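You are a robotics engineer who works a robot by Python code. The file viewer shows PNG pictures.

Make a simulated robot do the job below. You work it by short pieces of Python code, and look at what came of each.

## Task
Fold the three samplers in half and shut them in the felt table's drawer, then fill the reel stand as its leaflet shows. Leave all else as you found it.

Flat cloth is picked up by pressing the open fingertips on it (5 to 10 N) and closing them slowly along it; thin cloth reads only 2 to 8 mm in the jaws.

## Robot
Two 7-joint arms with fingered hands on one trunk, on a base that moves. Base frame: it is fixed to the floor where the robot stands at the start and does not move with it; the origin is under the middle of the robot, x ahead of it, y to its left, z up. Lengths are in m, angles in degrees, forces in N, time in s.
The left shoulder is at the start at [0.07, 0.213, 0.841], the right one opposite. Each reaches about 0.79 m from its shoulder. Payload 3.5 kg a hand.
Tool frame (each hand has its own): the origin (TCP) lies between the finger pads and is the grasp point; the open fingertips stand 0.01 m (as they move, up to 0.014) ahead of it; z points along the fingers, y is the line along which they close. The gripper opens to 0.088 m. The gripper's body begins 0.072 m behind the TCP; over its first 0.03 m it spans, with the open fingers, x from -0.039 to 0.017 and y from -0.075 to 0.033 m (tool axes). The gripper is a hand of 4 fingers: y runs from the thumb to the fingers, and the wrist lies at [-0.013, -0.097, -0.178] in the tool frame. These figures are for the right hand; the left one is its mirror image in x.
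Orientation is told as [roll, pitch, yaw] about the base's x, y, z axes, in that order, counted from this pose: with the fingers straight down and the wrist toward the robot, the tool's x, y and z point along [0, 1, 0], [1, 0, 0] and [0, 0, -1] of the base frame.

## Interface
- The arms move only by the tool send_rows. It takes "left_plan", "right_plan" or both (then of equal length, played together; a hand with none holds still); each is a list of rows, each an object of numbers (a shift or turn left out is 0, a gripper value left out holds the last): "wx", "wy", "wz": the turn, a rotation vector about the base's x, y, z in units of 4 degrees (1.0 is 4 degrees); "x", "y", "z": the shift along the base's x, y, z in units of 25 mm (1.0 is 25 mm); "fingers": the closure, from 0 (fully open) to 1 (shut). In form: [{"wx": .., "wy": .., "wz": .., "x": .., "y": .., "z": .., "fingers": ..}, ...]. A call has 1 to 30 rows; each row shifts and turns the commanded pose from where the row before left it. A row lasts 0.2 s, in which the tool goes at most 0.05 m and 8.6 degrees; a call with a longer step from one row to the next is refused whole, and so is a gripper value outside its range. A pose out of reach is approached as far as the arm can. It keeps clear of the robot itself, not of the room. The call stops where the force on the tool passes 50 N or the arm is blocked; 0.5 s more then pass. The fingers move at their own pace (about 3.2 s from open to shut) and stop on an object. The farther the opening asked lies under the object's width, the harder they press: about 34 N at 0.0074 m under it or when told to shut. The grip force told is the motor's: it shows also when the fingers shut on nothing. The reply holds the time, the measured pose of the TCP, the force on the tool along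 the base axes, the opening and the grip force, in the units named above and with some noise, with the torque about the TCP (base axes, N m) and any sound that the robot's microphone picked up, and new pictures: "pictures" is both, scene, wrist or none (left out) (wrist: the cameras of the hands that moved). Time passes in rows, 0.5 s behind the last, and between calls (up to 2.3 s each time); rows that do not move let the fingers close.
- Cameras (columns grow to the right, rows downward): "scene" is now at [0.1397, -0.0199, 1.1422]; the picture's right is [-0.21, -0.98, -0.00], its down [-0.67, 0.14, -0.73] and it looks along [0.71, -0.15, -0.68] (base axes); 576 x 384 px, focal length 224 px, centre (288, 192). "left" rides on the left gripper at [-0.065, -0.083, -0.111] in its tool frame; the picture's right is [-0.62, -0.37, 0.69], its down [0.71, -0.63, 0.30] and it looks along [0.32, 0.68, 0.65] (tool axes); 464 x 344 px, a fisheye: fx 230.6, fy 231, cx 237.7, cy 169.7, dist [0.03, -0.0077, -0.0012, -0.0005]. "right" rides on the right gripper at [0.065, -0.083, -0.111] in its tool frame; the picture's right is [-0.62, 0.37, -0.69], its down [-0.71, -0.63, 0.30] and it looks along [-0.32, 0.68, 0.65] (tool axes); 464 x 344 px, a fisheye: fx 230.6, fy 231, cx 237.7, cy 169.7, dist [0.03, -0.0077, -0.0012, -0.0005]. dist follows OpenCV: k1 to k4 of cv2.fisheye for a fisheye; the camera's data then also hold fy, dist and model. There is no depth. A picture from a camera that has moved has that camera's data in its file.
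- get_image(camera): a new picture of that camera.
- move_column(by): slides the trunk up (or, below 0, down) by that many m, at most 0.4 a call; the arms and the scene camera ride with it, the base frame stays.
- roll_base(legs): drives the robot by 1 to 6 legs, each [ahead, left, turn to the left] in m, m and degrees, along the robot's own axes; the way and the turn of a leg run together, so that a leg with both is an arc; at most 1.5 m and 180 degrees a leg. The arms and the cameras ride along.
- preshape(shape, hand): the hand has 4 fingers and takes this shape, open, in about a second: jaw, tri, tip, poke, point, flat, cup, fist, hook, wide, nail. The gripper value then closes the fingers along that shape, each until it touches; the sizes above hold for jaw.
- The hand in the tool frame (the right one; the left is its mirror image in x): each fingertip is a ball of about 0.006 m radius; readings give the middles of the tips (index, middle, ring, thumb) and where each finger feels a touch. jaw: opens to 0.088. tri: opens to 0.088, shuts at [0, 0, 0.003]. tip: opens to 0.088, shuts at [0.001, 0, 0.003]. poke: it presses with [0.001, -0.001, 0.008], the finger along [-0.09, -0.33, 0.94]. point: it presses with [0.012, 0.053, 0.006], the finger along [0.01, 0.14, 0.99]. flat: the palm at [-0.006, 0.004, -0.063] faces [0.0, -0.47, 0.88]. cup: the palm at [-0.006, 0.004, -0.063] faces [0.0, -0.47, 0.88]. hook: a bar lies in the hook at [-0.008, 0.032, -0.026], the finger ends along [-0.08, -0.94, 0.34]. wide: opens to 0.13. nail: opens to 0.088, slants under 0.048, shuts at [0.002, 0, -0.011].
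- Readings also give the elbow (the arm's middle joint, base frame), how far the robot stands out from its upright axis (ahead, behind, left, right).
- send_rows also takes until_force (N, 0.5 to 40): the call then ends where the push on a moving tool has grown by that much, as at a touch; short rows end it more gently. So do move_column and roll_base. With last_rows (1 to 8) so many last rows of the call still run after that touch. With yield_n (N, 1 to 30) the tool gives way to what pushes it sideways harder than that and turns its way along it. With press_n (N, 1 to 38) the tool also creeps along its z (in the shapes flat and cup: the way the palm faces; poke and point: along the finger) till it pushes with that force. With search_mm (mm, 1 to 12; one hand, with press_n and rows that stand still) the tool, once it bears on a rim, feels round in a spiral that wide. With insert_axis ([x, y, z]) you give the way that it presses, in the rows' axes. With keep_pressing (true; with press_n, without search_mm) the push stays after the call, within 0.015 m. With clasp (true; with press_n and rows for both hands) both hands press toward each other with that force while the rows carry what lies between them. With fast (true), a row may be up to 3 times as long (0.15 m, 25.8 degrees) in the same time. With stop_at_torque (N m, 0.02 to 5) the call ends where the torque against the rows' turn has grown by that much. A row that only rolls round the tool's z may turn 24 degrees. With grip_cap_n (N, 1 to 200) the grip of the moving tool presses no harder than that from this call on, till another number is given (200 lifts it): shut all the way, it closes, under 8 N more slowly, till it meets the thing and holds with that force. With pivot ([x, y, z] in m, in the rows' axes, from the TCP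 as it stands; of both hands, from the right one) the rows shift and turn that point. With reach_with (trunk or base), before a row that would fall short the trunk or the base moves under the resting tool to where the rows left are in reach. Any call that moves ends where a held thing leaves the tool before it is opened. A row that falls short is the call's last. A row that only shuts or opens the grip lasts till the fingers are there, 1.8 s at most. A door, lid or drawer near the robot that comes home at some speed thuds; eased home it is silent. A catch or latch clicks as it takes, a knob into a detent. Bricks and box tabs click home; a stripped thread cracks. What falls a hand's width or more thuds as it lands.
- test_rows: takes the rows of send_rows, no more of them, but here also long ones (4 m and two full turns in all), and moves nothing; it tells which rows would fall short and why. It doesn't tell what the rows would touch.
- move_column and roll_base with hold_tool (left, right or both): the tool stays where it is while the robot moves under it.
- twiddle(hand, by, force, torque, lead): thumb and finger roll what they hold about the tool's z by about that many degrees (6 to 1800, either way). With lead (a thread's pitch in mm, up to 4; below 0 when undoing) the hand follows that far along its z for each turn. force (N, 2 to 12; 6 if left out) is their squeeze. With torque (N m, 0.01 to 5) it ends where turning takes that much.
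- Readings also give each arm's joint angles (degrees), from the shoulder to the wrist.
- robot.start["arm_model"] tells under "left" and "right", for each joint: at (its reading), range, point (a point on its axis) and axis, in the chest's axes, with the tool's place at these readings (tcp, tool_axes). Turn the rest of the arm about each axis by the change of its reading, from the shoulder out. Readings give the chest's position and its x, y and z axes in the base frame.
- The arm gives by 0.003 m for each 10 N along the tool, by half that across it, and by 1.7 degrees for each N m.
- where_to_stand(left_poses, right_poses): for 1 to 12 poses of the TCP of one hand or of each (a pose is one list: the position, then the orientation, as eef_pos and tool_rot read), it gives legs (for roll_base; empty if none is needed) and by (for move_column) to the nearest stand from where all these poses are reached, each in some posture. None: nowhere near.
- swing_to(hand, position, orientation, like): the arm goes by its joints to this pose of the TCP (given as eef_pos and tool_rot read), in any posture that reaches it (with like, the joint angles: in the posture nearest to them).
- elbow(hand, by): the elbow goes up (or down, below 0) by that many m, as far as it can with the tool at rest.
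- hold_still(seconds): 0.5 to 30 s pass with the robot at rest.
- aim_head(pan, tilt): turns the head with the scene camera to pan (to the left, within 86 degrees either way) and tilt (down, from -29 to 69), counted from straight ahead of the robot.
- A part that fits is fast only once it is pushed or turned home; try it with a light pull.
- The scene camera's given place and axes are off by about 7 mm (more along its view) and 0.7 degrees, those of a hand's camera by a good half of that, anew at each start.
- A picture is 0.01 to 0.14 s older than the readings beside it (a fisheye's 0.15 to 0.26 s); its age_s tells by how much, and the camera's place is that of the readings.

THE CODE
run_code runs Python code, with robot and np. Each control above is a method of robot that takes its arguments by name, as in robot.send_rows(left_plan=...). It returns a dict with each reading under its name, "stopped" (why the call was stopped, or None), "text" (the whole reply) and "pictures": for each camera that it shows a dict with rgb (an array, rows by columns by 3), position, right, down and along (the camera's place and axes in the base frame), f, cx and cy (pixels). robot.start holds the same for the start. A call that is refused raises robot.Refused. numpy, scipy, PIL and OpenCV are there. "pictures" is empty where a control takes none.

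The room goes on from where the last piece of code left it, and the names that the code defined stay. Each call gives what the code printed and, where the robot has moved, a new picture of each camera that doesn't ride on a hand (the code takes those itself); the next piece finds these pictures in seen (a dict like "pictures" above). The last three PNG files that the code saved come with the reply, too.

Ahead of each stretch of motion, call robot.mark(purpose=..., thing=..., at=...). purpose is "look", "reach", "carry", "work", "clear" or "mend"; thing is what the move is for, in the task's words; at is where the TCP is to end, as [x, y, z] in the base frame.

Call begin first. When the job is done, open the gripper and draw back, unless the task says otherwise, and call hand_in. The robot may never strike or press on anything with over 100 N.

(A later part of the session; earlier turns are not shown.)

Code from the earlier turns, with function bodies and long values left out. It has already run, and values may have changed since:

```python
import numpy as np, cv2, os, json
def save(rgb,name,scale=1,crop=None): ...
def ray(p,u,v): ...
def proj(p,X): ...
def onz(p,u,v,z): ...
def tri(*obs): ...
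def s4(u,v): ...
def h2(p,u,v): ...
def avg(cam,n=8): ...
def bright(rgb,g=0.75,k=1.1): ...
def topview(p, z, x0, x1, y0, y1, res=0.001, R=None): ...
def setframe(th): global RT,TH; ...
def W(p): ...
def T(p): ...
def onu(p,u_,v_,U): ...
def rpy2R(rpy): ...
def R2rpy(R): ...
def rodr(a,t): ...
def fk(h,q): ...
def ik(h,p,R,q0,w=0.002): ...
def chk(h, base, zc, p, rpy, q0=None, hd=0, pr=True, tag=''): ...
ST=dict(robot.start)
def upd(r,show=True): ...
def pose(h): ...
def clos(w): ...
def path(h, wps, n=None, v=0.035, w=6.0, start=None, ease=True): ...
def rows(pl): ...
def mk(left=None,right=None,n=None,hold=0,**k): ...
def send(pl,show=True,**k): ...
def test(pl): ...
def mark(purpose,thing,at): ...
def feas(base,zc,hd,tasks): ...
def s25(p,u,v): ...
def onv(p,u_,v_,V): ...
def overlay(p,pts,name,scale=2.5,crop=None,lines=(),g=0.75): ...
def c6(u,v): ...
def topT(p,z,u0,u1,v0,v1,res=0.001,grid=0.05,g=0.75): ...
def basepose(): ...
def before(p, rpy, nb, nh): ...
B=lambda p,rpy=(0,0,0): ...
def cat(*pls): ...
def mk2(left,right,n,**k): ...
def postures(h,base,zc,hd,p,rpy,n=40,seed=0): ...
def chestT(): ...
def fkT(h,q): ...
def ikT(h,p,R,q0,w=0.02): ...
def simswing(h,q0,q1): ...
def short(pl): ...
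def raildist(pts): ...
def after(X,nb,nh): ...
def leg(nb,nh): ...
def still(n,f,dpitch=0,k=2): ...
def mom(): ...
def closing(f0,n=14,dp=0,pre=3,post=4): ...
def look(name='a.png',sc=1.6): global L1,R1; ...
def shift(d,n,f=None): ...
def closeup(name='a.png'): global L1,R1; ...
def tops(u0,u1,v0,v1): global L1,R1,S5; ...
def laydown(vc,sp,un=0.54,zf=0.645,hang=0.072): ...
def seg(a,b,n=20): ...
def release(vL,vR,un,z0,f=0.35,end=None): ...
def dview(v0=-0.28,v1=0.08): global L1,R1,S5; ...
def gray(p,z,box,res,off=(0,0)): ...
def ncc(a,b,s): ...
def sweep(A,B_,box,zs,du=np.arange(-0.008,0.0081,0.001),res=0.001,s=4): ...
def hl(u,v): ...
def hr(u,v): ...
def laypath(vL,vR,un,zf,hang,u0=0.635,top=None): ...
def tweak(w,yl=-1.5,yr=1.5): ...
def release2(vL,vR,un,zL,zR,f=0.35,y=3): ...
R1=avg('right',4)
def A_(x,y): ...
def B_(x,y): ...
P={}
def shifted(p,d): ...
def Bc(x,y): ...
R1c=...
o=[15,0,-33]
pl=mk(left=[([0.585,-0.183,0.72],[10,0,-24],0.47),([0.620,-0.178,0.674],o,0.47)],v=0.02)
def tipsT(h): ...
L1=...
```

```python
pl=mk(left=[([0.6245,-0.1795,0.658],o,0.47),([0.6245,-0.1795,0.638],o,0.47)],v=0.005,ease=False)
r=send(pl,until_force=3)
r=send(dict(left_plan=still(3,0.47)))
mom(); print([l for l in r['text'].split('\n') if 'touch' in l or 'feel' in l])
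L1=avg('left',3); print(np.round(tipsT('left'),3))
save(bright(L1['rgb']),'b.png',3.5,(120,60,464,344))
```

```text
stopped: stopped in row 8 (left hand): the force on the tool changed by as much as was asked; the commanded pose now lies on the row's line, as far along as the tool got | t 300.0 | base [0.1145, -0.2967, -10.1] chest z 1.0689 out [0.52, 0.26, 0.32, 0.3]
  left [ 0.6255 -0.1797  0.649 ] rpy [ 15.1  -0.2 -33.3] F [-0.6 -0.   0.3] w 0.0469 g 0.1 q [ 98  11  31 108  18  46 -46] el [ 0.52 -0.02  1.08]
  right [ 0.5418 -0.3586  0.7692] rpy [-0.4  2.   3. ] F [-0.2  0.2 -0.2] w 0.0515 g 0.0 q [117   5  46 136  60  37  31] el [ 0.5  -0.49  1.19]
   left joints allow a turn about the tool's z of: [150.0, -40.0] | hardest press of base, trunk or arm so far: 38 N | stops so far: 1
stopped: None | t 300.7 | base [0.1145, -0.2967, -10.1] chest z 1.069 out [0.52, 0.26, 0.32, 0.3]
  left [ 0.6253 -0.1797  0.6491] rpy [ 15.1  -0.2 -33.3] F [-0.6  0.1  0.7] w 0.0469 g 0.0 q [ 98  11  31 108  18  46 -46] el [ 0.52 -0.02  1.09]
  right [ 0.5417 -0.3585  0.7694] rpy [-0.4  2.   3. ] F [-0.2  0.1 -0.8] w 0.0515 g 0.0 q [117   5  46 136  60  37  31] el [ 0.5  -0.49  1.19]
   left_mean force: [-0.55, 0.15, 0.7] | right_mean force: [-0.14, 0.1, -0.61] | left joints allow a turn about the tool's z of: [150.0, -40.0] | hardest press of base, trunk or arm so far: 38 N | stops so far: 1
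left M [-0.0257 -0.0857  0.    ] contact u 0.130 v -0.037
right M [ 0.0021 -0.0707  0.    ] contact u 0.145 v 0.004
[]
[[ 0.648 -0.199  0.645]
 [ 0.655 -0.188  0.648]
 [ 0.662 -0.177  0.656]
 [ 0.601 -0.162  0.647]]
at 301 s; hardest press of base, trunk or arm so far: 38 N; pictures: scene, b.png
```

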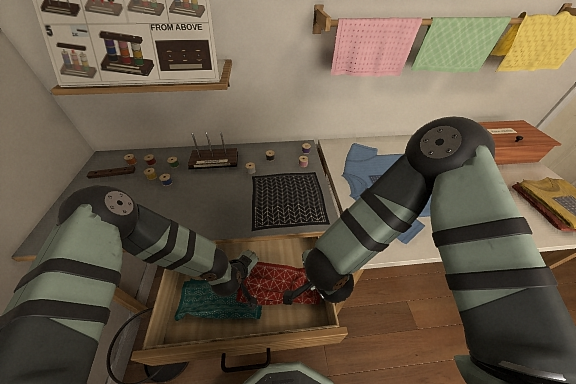

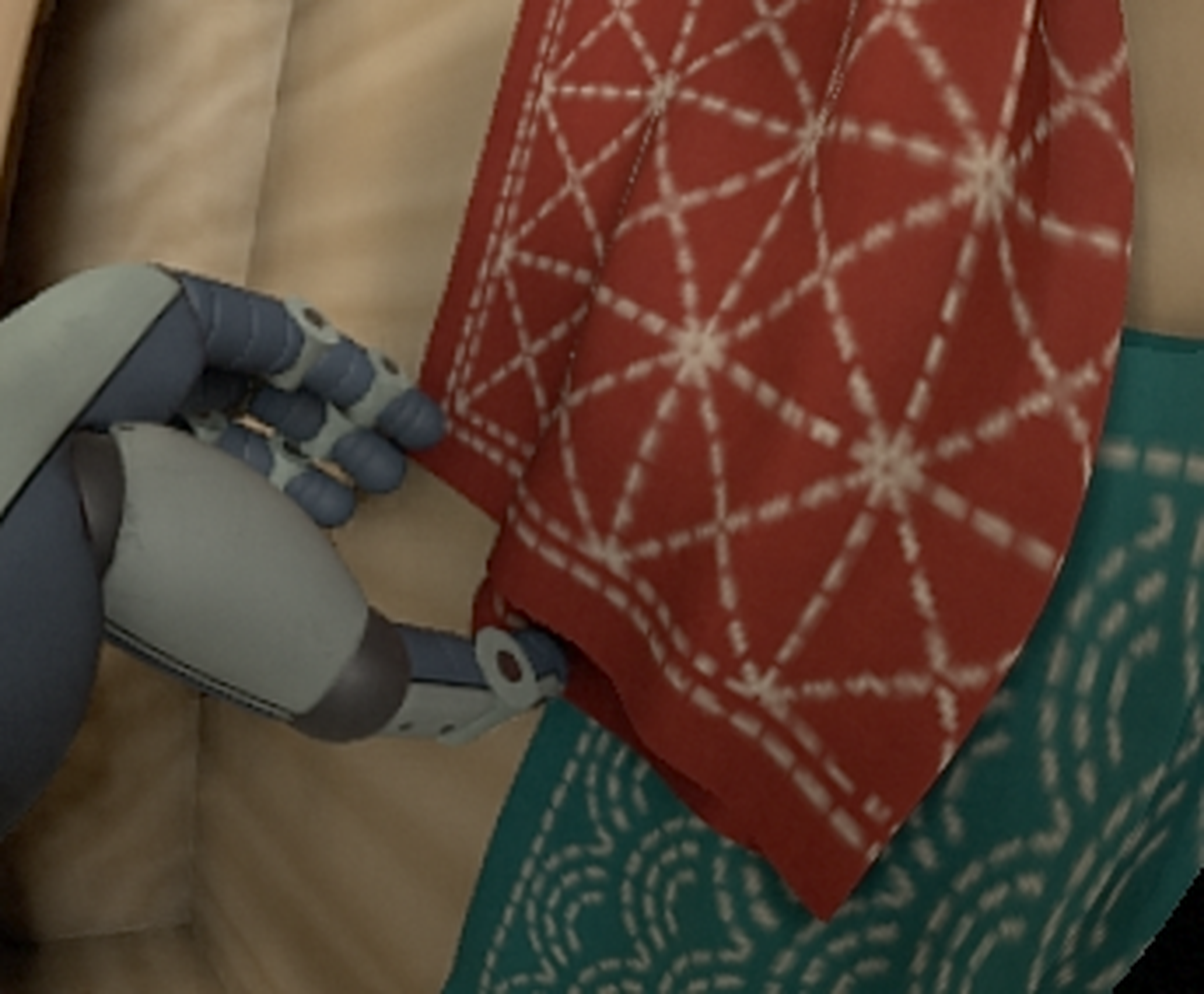

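```python
r=send(dict(left_plan=still(6,0.47)),press_n=4,insert_axis=[0,0,-1])
mom(); print(r['text'][:1200])
L1=avg('left',3); print(np.round(tipsT('left'),3))
save(bright(L1['rgb']),'b.png',3.5,(120,60,464,344))
```

```text
stopped: None | t 302.1 | base [0.1145, -0.2967, -10.1] chest z 1.069 out [0.52, 0.26, 0.32, 0.3]
  left [ 0.6253 -0.18    0.6489] rpy [ 15.3   0.  -33.3] F [-0.7  0.1  4.5] w 0.0468 g 0.1 q [ 98  10  31 108  19  45 -46] el [ 0.53 -0.02  1.08]
  right [ 0.5414 -0.3585  0.7693] rpy [-0.4  2.   3. ] F [-0.1  0.1 -0.6] w 0.0515 g 0.0 q [117   5  46 136  60  37  30] el [ 0.5  -0.49  1.19]
   left_mean force: [-0.66, 0.15, 3.56] | left_touch: [[-0.0081, 0.0313, 0.0095], -, -, -] | right_mean force: [-0.13, 0.05, -0.58] | left joints allow a turn about the tool's z of: [150.0, -40.0] | hardest press of base, trunk or arm so far: 38 N | stops so far: 1
left M [-0.0926 -0.1683  0.    ] contact u 0.039 v -0.021
right M [-0.0095 -0.0625  0.    ] contact u 0.127 v -0.019
clock: 302.1
left_eef_pos: [0.5853, -0.2842, 0.6489]
left_tool_rot: [15.3, 0.0, -43.1]
left_ft_force: [-0.7, 0.2, 4.5]
left_mean force: [-0.66, 0.15, 3.56]
left_moment: [-0.12, -0.15, 0.0]
left_grip_width: 0.0468
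left_grasp_force: 0.1
left_shape: jaw
left_fingertips: [[-0.0048, 0.0294, 0.0034], [0.0089, 0.0295, 0.0038], [0.0233, 0.0298, -0.0004], [0.0002, -0.0301, 0.0025]]
left_touch: [[-0.0081, 0.0313, 0.0095], -, -, -]
left_joint angles: [97.8, 10.3, 30.9, 107.8, 19.0, 45.4, -45.5]
left_elbow: [0.5141, -0.111, 1.084]
right_eef_pos: [0.4722, -0.4458, 0.7693]
right_tool_rot: [-0.4, 2.0, -6.8]
right_ft_force: [-0.1, 0.1, -0.6]
right_mean force: [-0.13, 0.05, -0.58]
right_moment: [-0.02, -0.06, 0.0]
right_grip_width: 0.0515
right_grasp_force: 0.0
right_shape: jaw
right_fingertips: [[0.0054, 0.032, 0.0026], [-0.0089, 0.0321, 0.0037], [-0.0227, 0.0333, -0.0002], [0.0, -0.0336, 0.0024]]
right_joint angles: [116.9, 5.2, 46.3, 135.8, 60.1, 37.4, 30.5]
right_elbow: [0.4119, -0.57, 1.1852]
left joints allow a turn about the tool's z of: [150.0, -40.0]
trunk travel left (down, up): [-0.632, 0.208]
robot x, y, heading: [0.1145, -0.2967, -10.1]
stands out: [0.52, 0.26, 0.32, 0.3]
chest positio
[[ 0.648 -0.199  0.644]
 [ 0.655 -0.188  0.648]
 [ 0.662 -0.178  0.655]
 [ 0.601 -0.163  0.647]]
at 302 s; hardest press of base, trunk or arm so far: 38 N; pictures: scene, b.png
```

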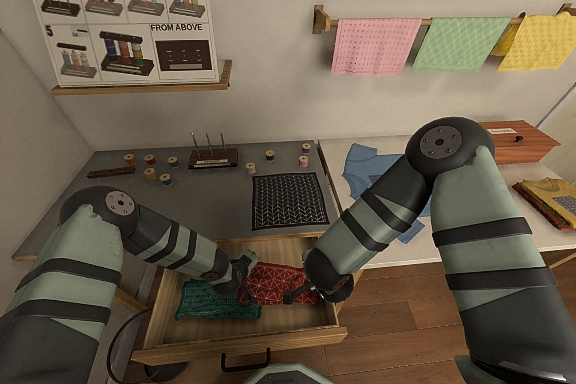

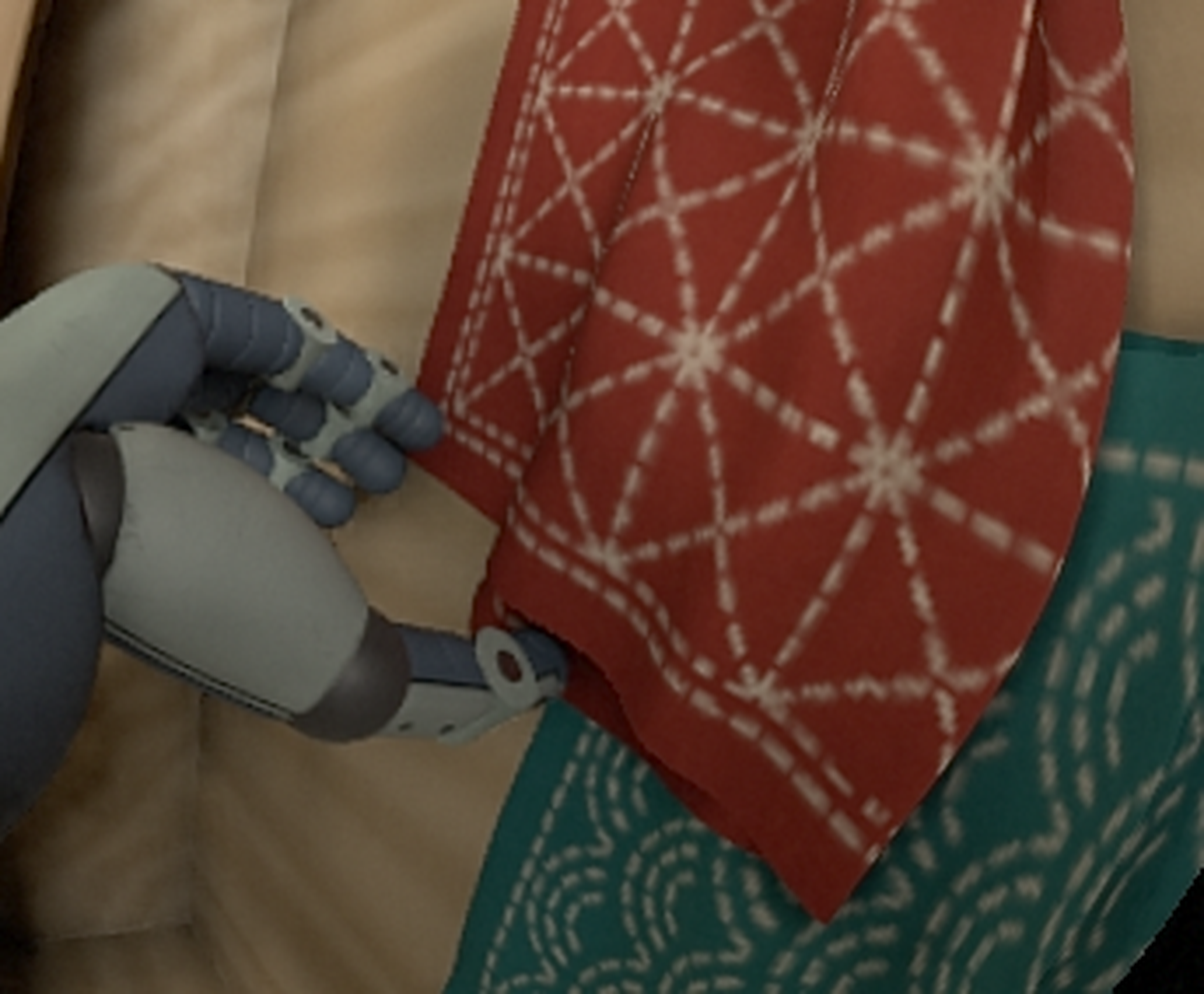

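```python
o=[15,-2.5,-33]
p,R=pose('left')
pl=mk(left=[(p+[0,0,-0.0012],o,0.47)],n=2,hold=3)
r=send(pl,press_n=4.5,insert_axis=[0,0,-1]); mom()
yd=np.array([np.cos(np.radians(-33)),np.sin(np.radians(-33)),0])
L=[]
for i in range(8):
    L+=shift(-yd*0.0025,1,0.47+0.06*(i+1))
L+=still(2,0.95)
mark('mend','red sampler',list(p-yd*0.02))
r=send(dict(left_plan=L),press_n=4,insert_axis=[0,0,-1],grip_cap_n=7.5); mom()
L1=avg('left',3); R1=avg('right',3); print(np.round(tipsT('left'),3))
save(bright(L1['rgb']),'b.png',3,(120,0,464,344))
save(topT(R1,0.65,0.47,0.69,-0.43,-0.12,0.0003),'a.png')
```

```text
stopped: None | t 303.4 | base [0.1144, -0.2967, -10.1] chest z 1.069 out [0.52, 0.26, 0.32, 0.3]
  left [ 0.6248 -0.1795  0.6488] rpy [ 14.8  -2.2 -33.1] F [-0.8 -0.2  4.6] w 0.0466 g 0.1 q [ 98  11  29 109  14  48 -48] el [ 0.53 -0.02  1.08]
  right [ 0.5415 -0.3586  0.7694] rpy [-0.4  2.   3. ] F [-0.2 -0.  -0.7] w 0.0515 g 0.1 q [117   5  46 136  60  37  30] el [ 0.5  -0.49  1.19]
   left_mean force: [-1.42, -0.55, 5.15] | right_mean force: [-0.14, 0.07, -0.56] | left joints allow a turn about the tool's z of: [150.0, -30.0] | hardest press of base, trunk or arm so far: 38 N | stops so far: 1
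left M [0.0835 0.0449 0.01  ] contact u -0.008 v 0.018
right M [ 0.012 -0.069  0.01 ] contact u 0.141 v 0.024
stopped: None | t 305.9 | base [0.1145, -0.2967, -10.1] chest z 1.069 out [0.48, 0.26, 0.33, 0.3]
  left [ 0.6079 -0.1683  0.6479] rpy [ 14.8  -2.4 -33.2] F [ 0.2 -0.1  2.7] w 0.0049 g 6.0 q [ 98  12  27 112  11  51 -49] el [ 0.52 -0.01  1.08]
  right [ 0.5415 -0.3585  0.7694] rpy [-0.4  2.   3. ] F [-0.1 -0.1 -0.7] w 0.0515 g 0.1 q [117   5  46 136  60  37  30] el [ 0.5  -0.49  1.19]
   left_mean force: [0.23, -0.45, 3.12] | left_touch: [[-0.0081, 0.0064, 0.0096], -, -, -] | right_mean force: [-0.13, 0.06, -0.53] | left joints allow a turn about the tool's z of: [150.0, -20.0] | hardest press of base, trunk or arm so far: 38 N | stops so far: 1
left M [-0.003  -0.0411  0.02  ] contact u 0.015 v -0.001
right M [ 0.0218 -0.0673  0.02  ] contact u 0.136 v 0.044
[[ 0.61  -0.175  0.644]
 [ 0.616 -0.164  0.649]
 [ 0.621 -0.151  0.654]
 [ 0.603 -0.165  0.647]]
at 306 s; hardest press of base, trunk or arm so far: 38 N; pictures: scene, b.png, a.png
```

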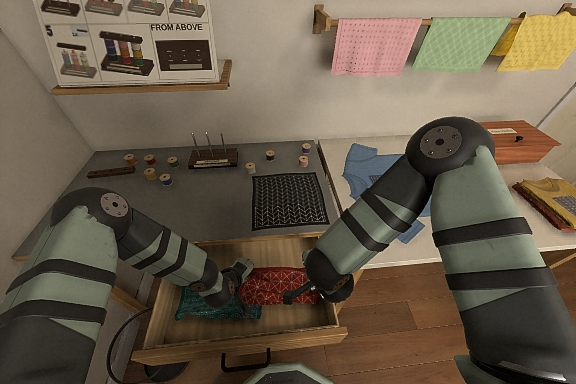

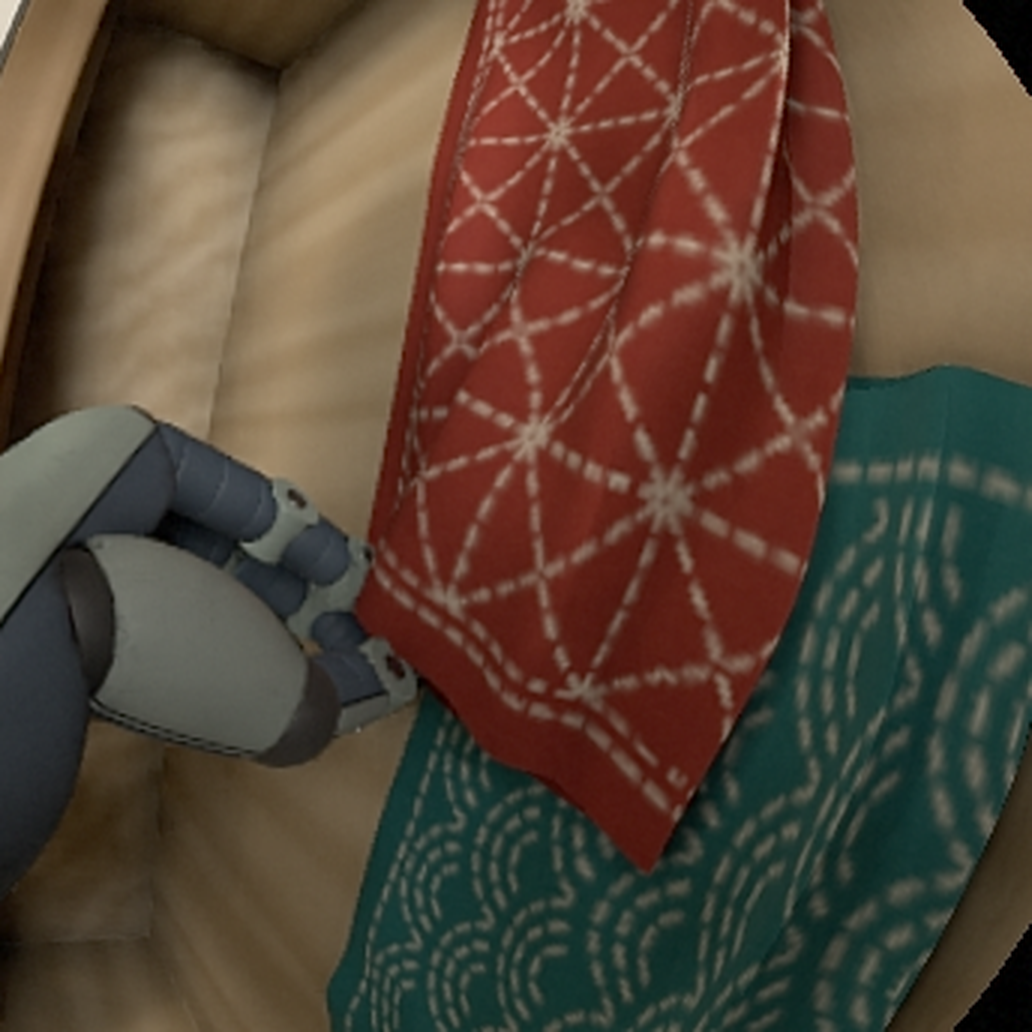

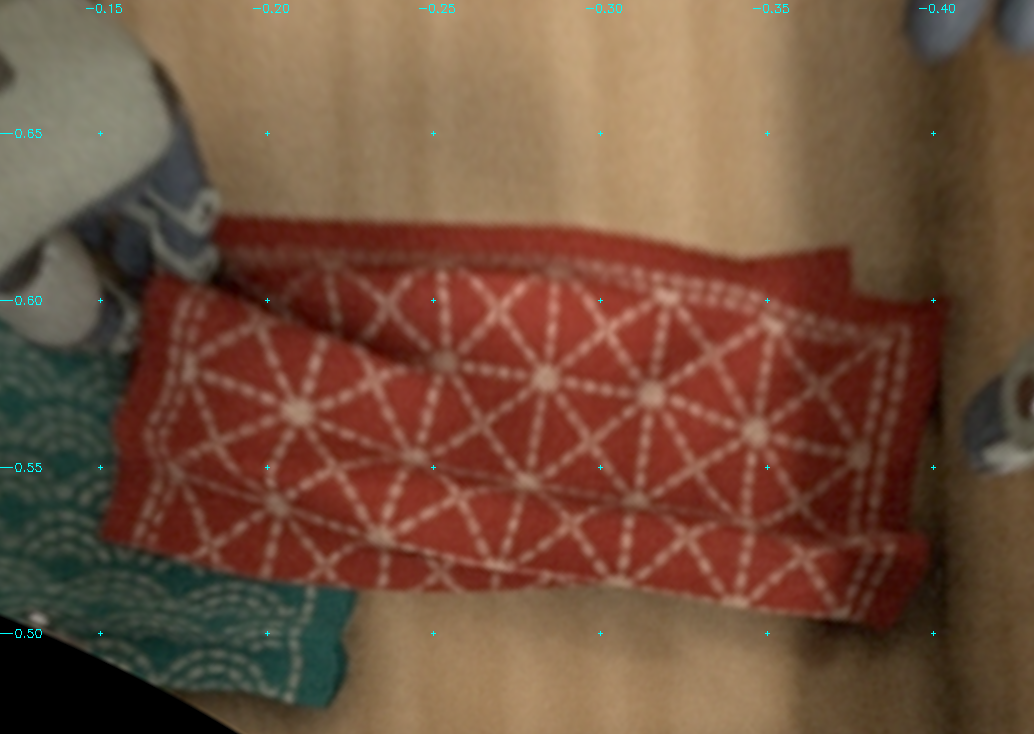

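```python
L=shift([0,0.001,0.005],2,0.95)+shift([0,0.014,0.003],4,0.95)
r=send(dict(left_plan=L))
L1=avg('left',3); R1=avg('right',3); print(np.round(tipsT('left'),3))
save(bright(L1['rgb']),'b.png',3,(120,0,464,344))
save(topT(R1,0.65,0.47,0.69,-0.43,-0.12,0.0003),'a.png')
```

```text
stopped: None | t 307.4 | base [0.1145, -0.2967, -10.1] chest z 1.069 out [0.48, 0.26, 0.34, 0.3]
  left [ 0.6083 -0.1535  0.6558] rpy [ 14.7  -2.4 -33.2] F [-0.6 -0.   0. ] w 0.0 g 0.6 q [100  14  24 115   7  51 -52] el [0.52 0.   1.1 ]
  right [ 0.5417 -0.3584  0.7694] rpy [-0.4  2.   3. ] F [-0.3  0.  -0.8] w 0.0515 g 0.1 q [117   5  46 136  60  37  30] el [ 0.5  -0.49  1.19]
   left joints allow a turn about the tool's z of: [150.0, -20.0] | hardest press of base, trunk or arm so far: 38 N | stops so far: 1
[[ 0.61  -0.159  0.652]
 [ 0.617 -0.148  0.654]
 [ 0.619 -0.134  0.661]
 [ 0.602 -0.148  0.653]]
at 307 s; hardest press of base, trunk or arm so far: 38 N; pictures: scene, b.png, a.png
```

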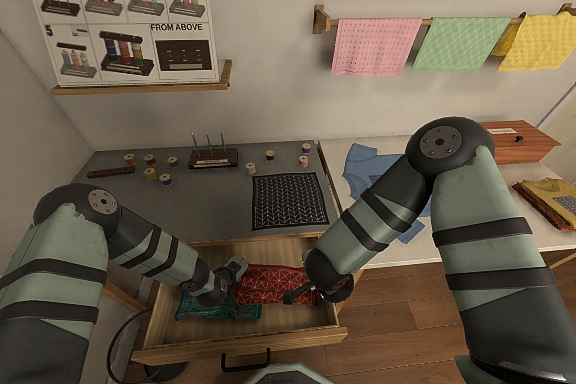

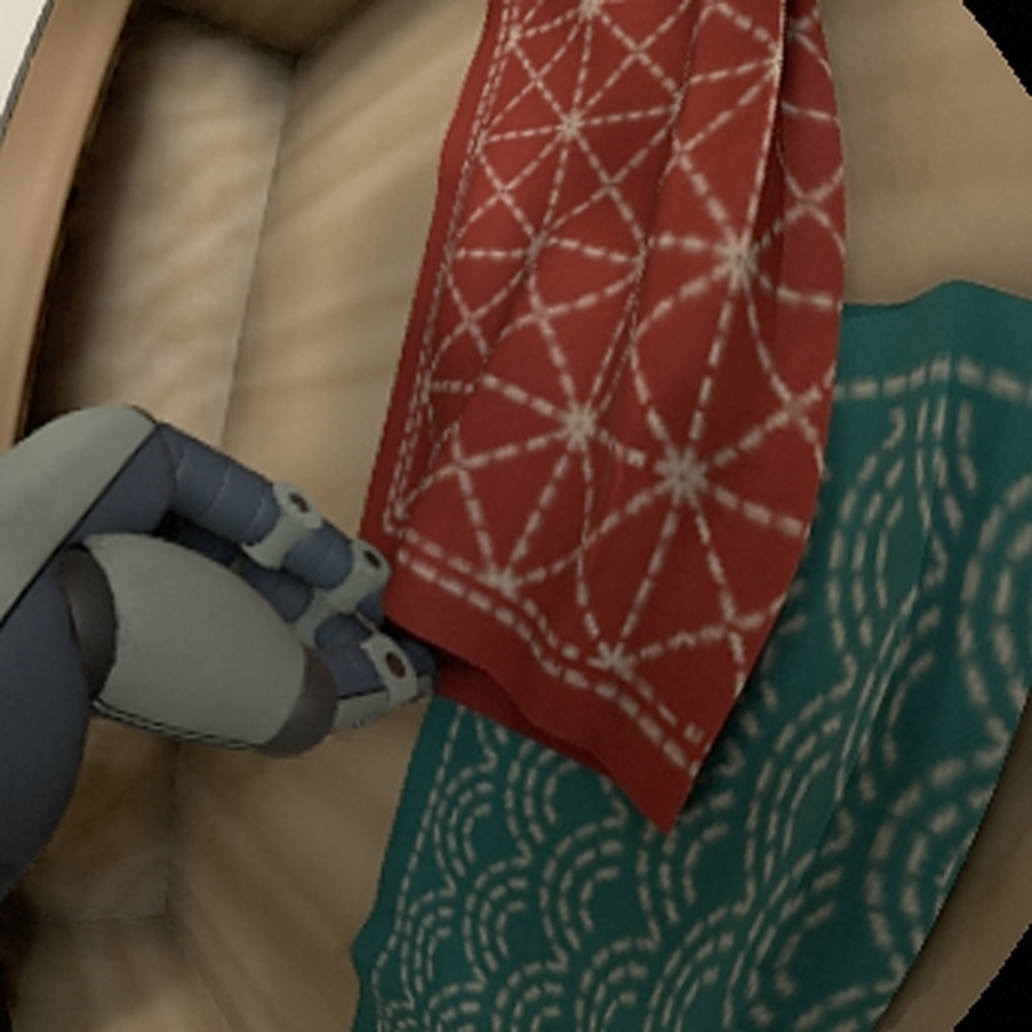

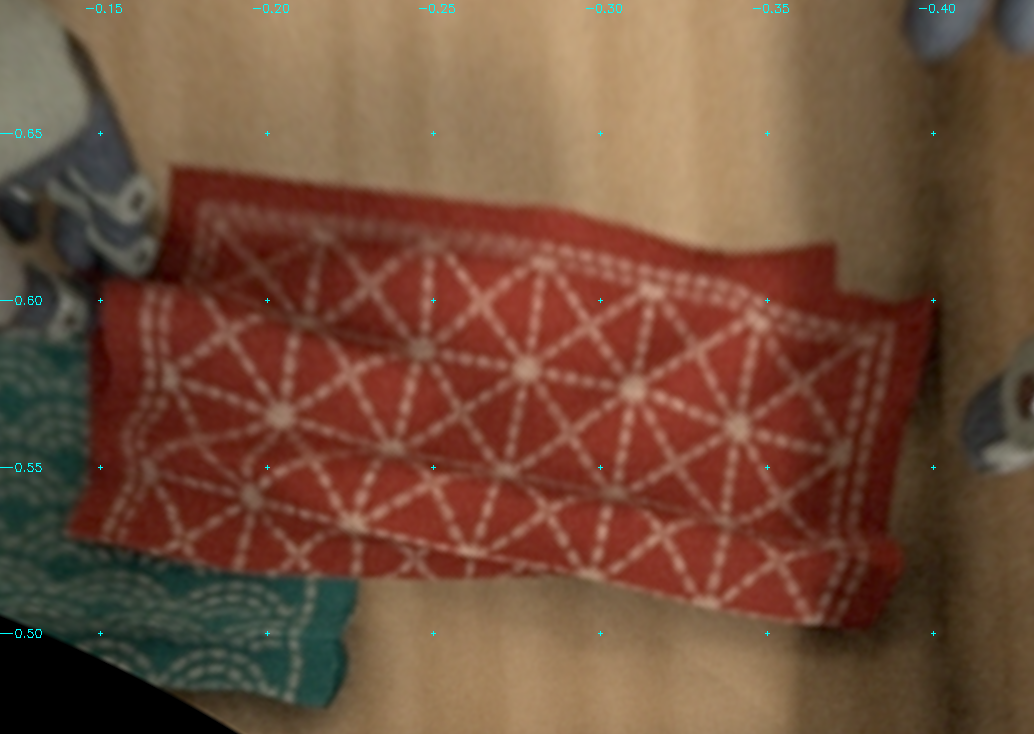

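```python
save(topT(R1,0.642,0.55,0.67,-0.43,-0.31,0.00015),'c.png')
oL=[18,4,-80]; oR=[0,-8,0]
def tcp_for(tip_world,o,tip_tool): return np.array(tip_world)-rpy2R(o)@np.array(tip_tool)
tl=tcp_for([0.641,-0.180,0.665],oL,[-0.0047,0.024,0.004]); tr=tcp_for([0.614,-0.364,0.672],oR,[0,-0.015,0.003])
print(tl,tr)
p,R=pose('left')
pl=mk(left=[(p+[0,0.004,0.018],[15,-1,-40],0.9),(tl,oL,0.6)],right=[([0.60,-0.362,0.715],[0,-6,1],0.75),(tr,oR,0.8)],v=0.02)
print(short(pl),len(pl['left_plan']))
mark('mend','red sampler',list(tl))
if short(pl)[0]==0:
    r=send(pl,until_force=5)
    L1=avg('left',3); R1=avg('right',3); tL=tipsT('left'); tR=tipsT('right'); print(np.round(tL,3),np.round(tR,3))
    overlay(L1,[[t[0],t[1],0.639] for t in tL],'a.png',3,(120,0,464,344))
    overlay(R1,[[t[0],t[1],0.642] for t in tR],'b.png',3,(0,0,344,344))
```

```text
[ 0.6401 -0.1562  0.6719] [ 0.6284 -0.364   0.6771]
(0, 'every row is in reach\nleft fingertips at the last pose, as now bent (base frame): [[0.6, -0.267, 0.667], [0.614, -0.267, 0.672], [0.626, -0.263, 0.679], [0.605, -0.255, 0.67]]\nright fingertips at the last pose, as now bent (base frame): [[0.59, -0.466, 0.678], [0.587, -0.48, 0.678], [0.585, -0.494, 0.681], [0.525, -0.46, 0.669]]') 11
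stopped: None | t 313.1 | base [0.1145, -0.2967, -10.1] chest z 1.0683 out [0.51, 0.26, 0.32, 0.29]
  left [ 0.6396 -0.1564  0.6719] rpy [ 17.9   3.9 -79.8] F [-0.6 -0.   0.2] w 0.0343 g 0.0 q [107  11   8 103 -22  12 -97] el [ 0.52 -0.01  1.13]
  right [ 0.629  -0.3637  0.6767] rpy [ 0.  -8.   0.1] F [-0.3  0.  -0.4] w 0.019 g 0.0 q [100   4  34 111  44  52  12] el [ 0.53 -0.49  1.09]
   left joints allow a turn about the tool's z of: [100.0, -140.0] | right joints allow a turn about the tool's z of: [230.0, -200.0] | hardest press of base, trunk or arm so far: 38 N | stops so far: 1
[[ 0.639 -0.18   0.666]
 [ 0.654 -0.177  0.67 ]
 [ 0.665 -0.177  0.678]
 [ 0.637 -0.133  0.672]] [[ 0.644 -0.358  0.676]
 [ 0.645 -0.373  0.675]
 [ 0.645 -0.387  0.679]
 [ 0.613 -0.364  0.672]]
at 313 s; hardest press of base, trunk or arm so far: 38 N; pictures: scene, c.png, a.png, b.png
```

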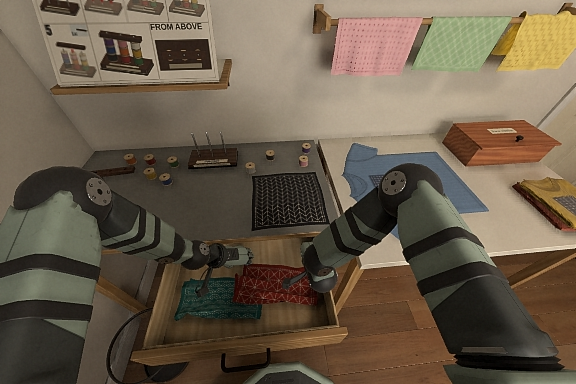

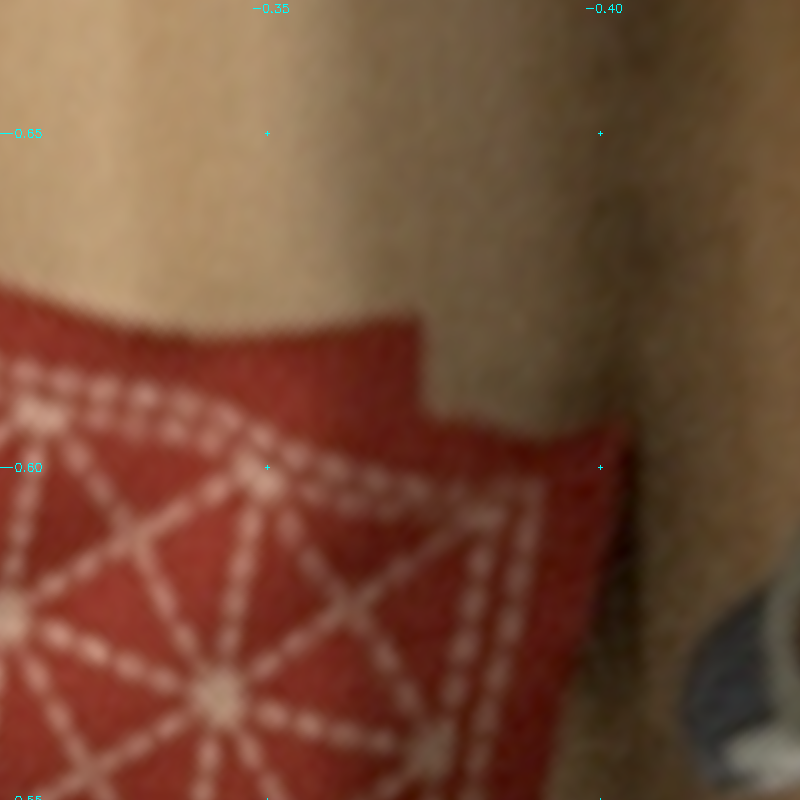

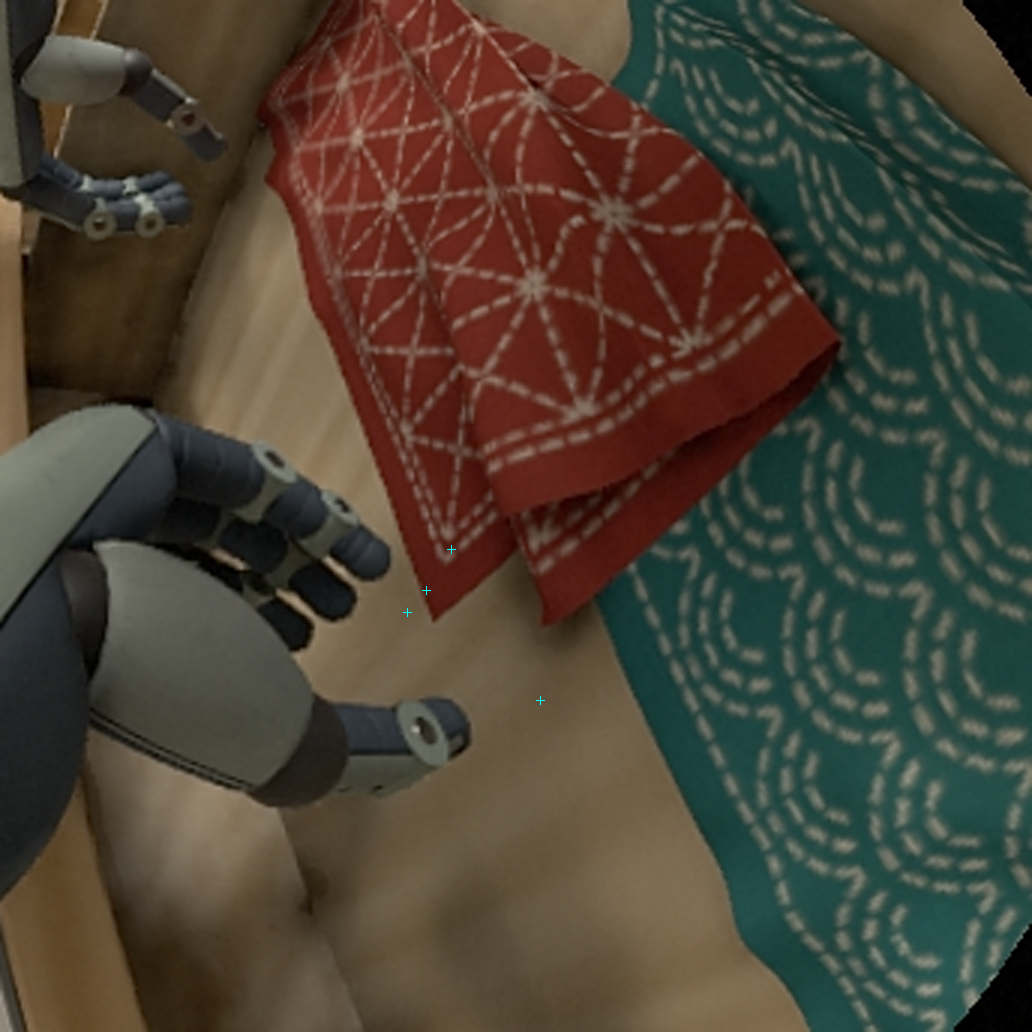

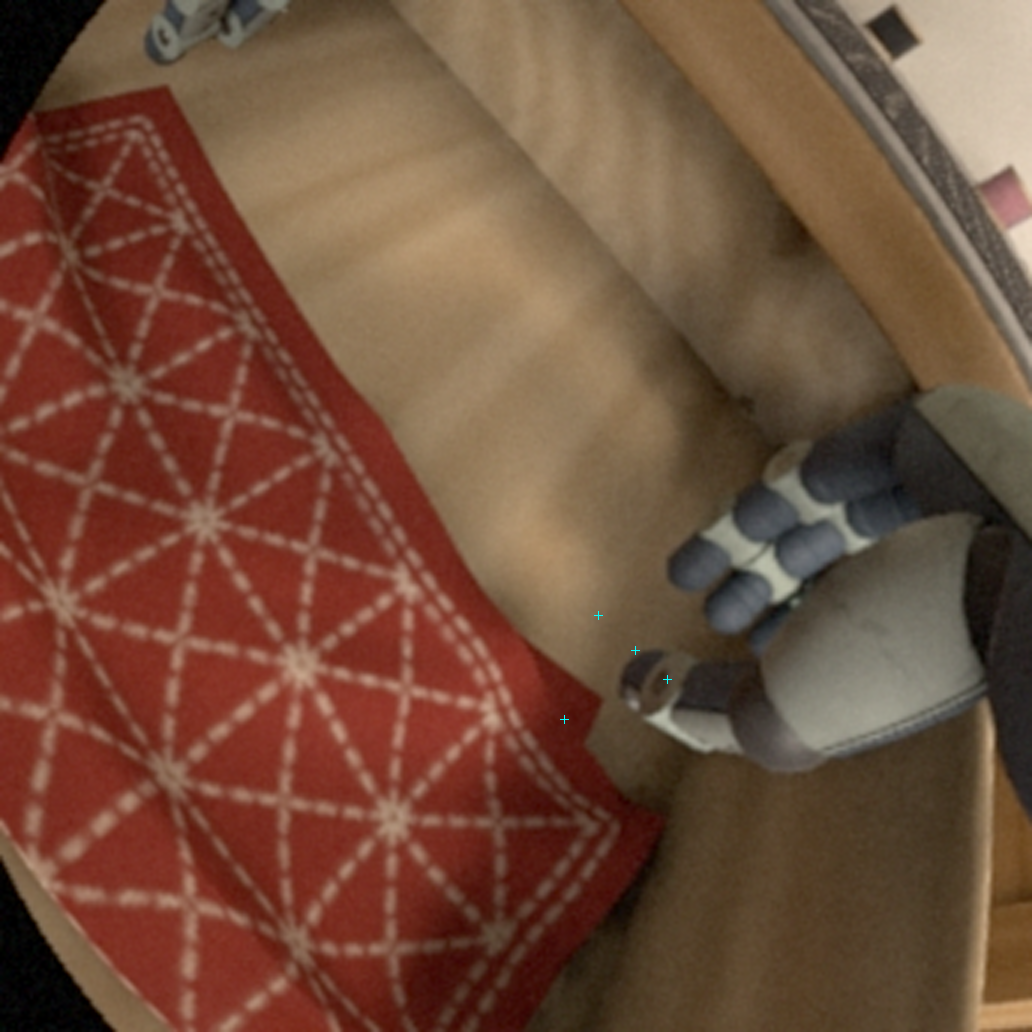

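```python
print('botL',T(onz(L1,120+545/3,625/3,0.638)),T(onz(L1,120+545/3,625/3,0.645)),'topL',T(onz(L1,120+433/3,622/3,0.638)))
pl=mk(left=[([0.6425,-0.1545,0.6515],oL,0.6)],right=[([0.6305,-0.3645,0.6535],oR,0.8)],v=0.007)
r=send(pl,until_force=4,show=False); print(r['stopped'])
r=send(dict(left_plan=still(6,0.6),right_plan=still(6,0.8)),press_n=4,insert_axis=[0,0,-1]); mom()
L1=avg('left',2); R1=avg('right',2); print(np.round(tipsT('left'),3),np.round(tipsT('right'),3))
save(np.hstack([bright(L1['rgb']),bright(R1['rgb'])]),'b.png',1.8)
```

```text
botL [ 0.6254 -0.1461  0.638 ] [ 0.6202 -0.1434  0.645 ] topL [ 0.6582 -0.1686  0.638 ]
None
stopped: None | t 316.1 | base [0.1144, -0.2967, -10.1] chest z 1.0688 out [0.52, 0.26, 0.32, 0.28]
  left [ 0.6426 -0.1554  0.6507] rpy [ 18.1   3.8 -80. ] F [-0.6  0.7  5.6] w 0.034 g 0.0 q [103  11   9  99 -23  11 -99] el [ 0.52 -0.    1.1 ]
  right [ 0.6295 -0.3649  0.6506] rpy [-0.  -7.9  0.1] F [-1.2  0.6  4.9] w 0.0162 g 0.0 q [ 96   3  31 107  38  53   9] el [ 0.53 -0.49  1.08]
   left_mean force: [-0.56, 0.41, 3.53] | left_touch: [[-0.0081, 0.0233, 0.0095], -, -, -] | right_mean force: [-0.41, 0.14, 2.64] | left joints allow a turn about the tool's z of: [110.0, -160.0] | right joints allow a turn about the tool's z of: [120.0, -220.0] | hardest press of base, trunk or arm so far: 38 N | stops so far: 1
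left M [-0.0968 -0.0269  0.01  ] contact u 0.006 v -0.017
right M [-0.0068  0.0394 -0.02  ] contact u -0.006 v -0.001
[[ 0.643 -0.177  0.645]
 [ 0.657 -0.176  0.649]
 [ 0.668 -0.176  0.656]
 [ 0.64  -0.132  0.65 ]] [[ 0.644 -0.359  0.65 ]
 [ 0.645 -0.374  0.65 ]
 [ 0.646 -0.388  0.653]
 [ 0.616 -0.365  0.645]]
at 316 s; hardest press of base, trunk or arm so far: 38 N; pictures: scene, b.png
```

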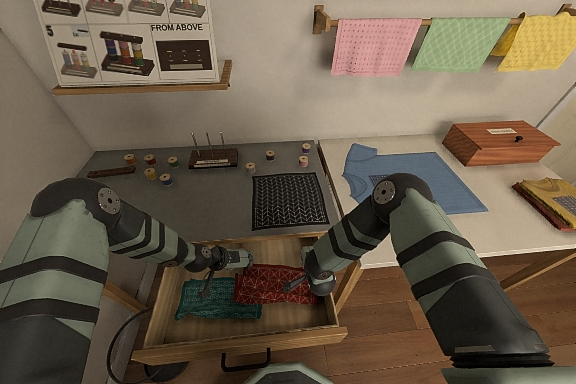

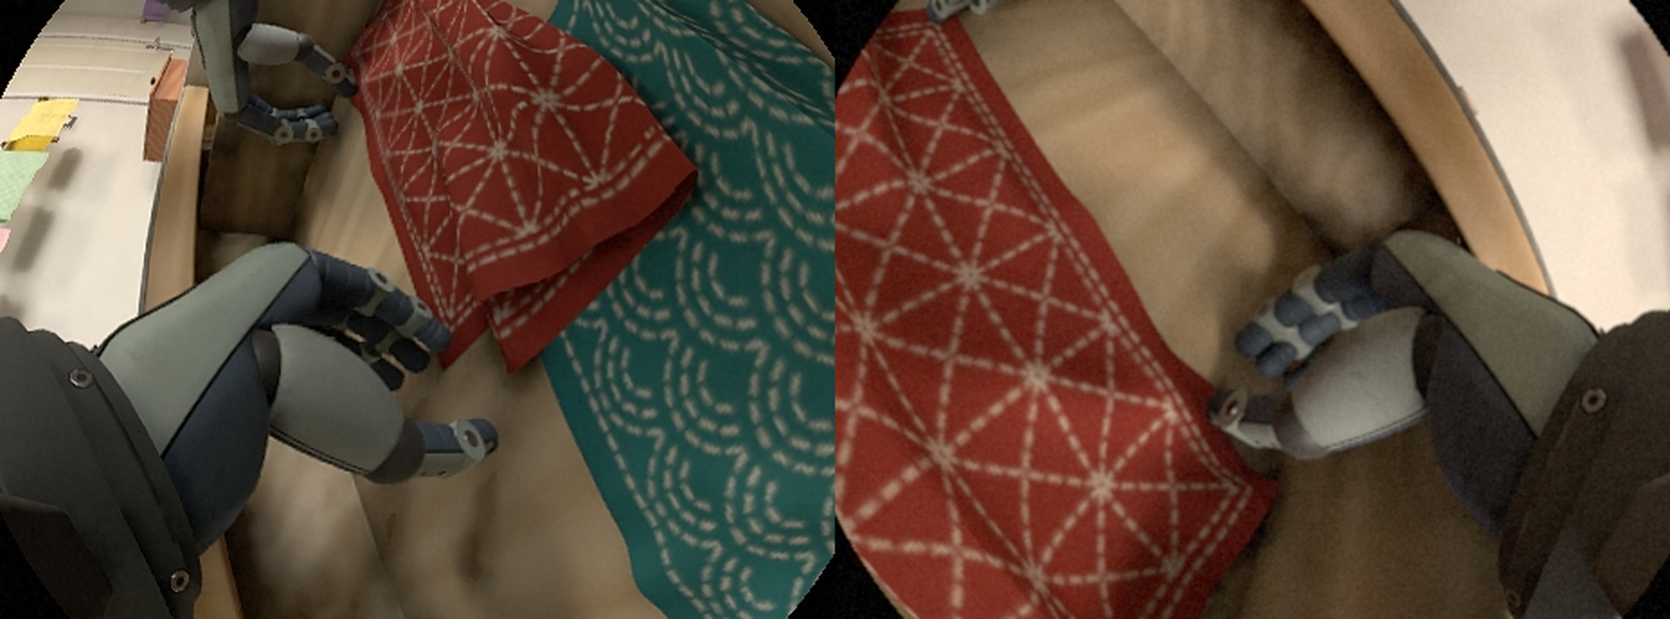

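```python
r=send(dict(left_plan=shift([-0.012,0.034,0],10,0.6),right_plan=still(10,0.8)),press_n=4,insert_axis=[0,0,-1]); mom()
L1=avg('left',2); R1=avg('right',2); print(np.round(tipsT('left'),3),np.round(tipsT('right'),3))
save(np.hstack([bright(L1['rgb']),bright(R1['rgb'])]),'b.png',1.8)
save(np.hstack([topT(L1,0.642,0.49,0.68,-0.30,-0.09,0.0003),topT(R1,0.645,0.49,0.68,-0.42,-0.21,0.0003)]),'a.png')
```

```text
stopped: None | t 318.6 | base [0.1144, -0.2967, -10.1] chest z 1.0688 out [0.51, 0.26, 0.35, 0.28]
  left [ 0.6304 -0.1215  0.6512] rpy [ 18.1   3.6 -80.1] F [-0.7 -2.   5.6] w 0.0335 g 0.0 q [ 104   16    5  101  -27   10 -104] el [0.52 0.02 1.11]
  right [ 0.6302 -0.3652  0.6507] rpy [ 0.  -8.   0.1] F [-0.1  0.2  4.9] w 0.0172 g 0.0 q [ 96   3  31 107  38  53   9] el [ 0.53 -0.49  1.08]
   left_touch: [[-0.0074, 0.0251, 0.0103], -, -, -] | left joints allow a turn about the tool's z of: [100.0, -160.0] | right joints allow a turn about the tool's z of: [120.0, -220.0] | hardest press of base, trunk or arm so far: 38 N | stops so far: 1
left M [-0.1427 -0.0552  0.02  ] contact u 0.011 v -0.025
right M [-0.012  0.069 -0.02 ] contact u -0.014 v -0.002
[[ 0.631 -0.145  0.644]
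 [ 0.645 -0.142  0.649]
 [ 0.656 -0.142  0.657]
 [ 0.628 -0.098  0.65 ]] [[ 0.644 -0.36   0.65 ]
 [ 0.646 -0.374  0.65 ]
 [ 0.646 -0.388  0.653]
 [ 0.615 -0.365  0.646]]
at 319 s; hardest press of base, trunk or arm so far: 38 N; pictures: scene, b.png, a.png
```

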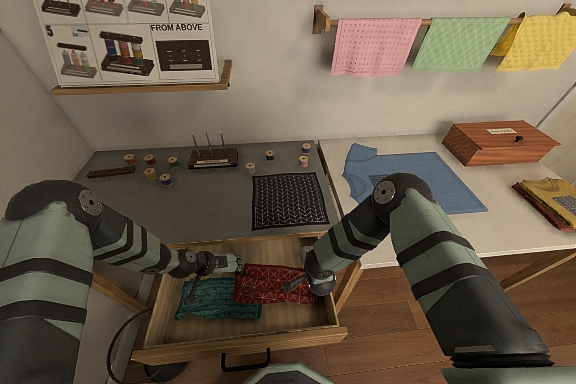

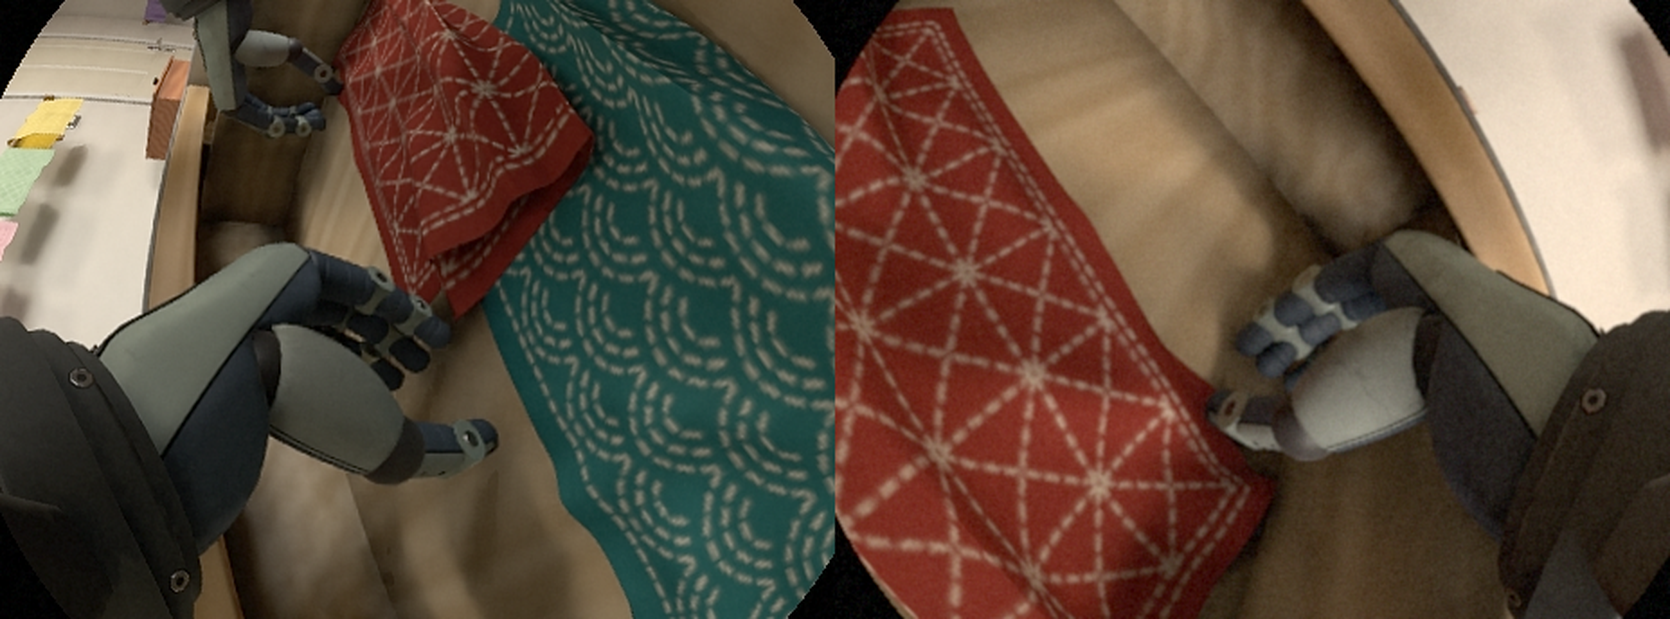

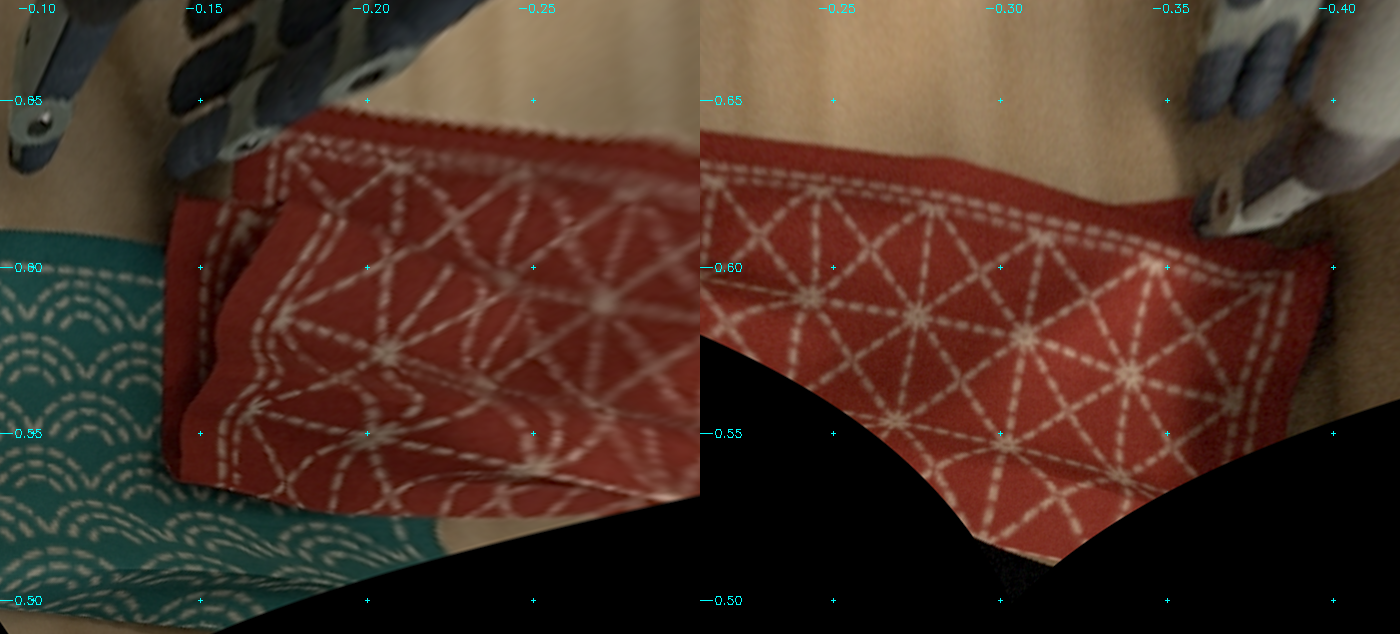

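```python
L1=avg('left',4); R1=avg('right',4)
save(bright(R1['rgb']),'a.png',8,(140,170,280,300))
save(bright(L1['rgb']),'b.png',10,(155,10,235,90))
save(bright(L1['rgb']),'c.png',7,(190,100,320,220))
```

```text
at 319 s; hardest press of base, trunk or arm so far: 38 N; pictures: a.png, b.png, c.png
```

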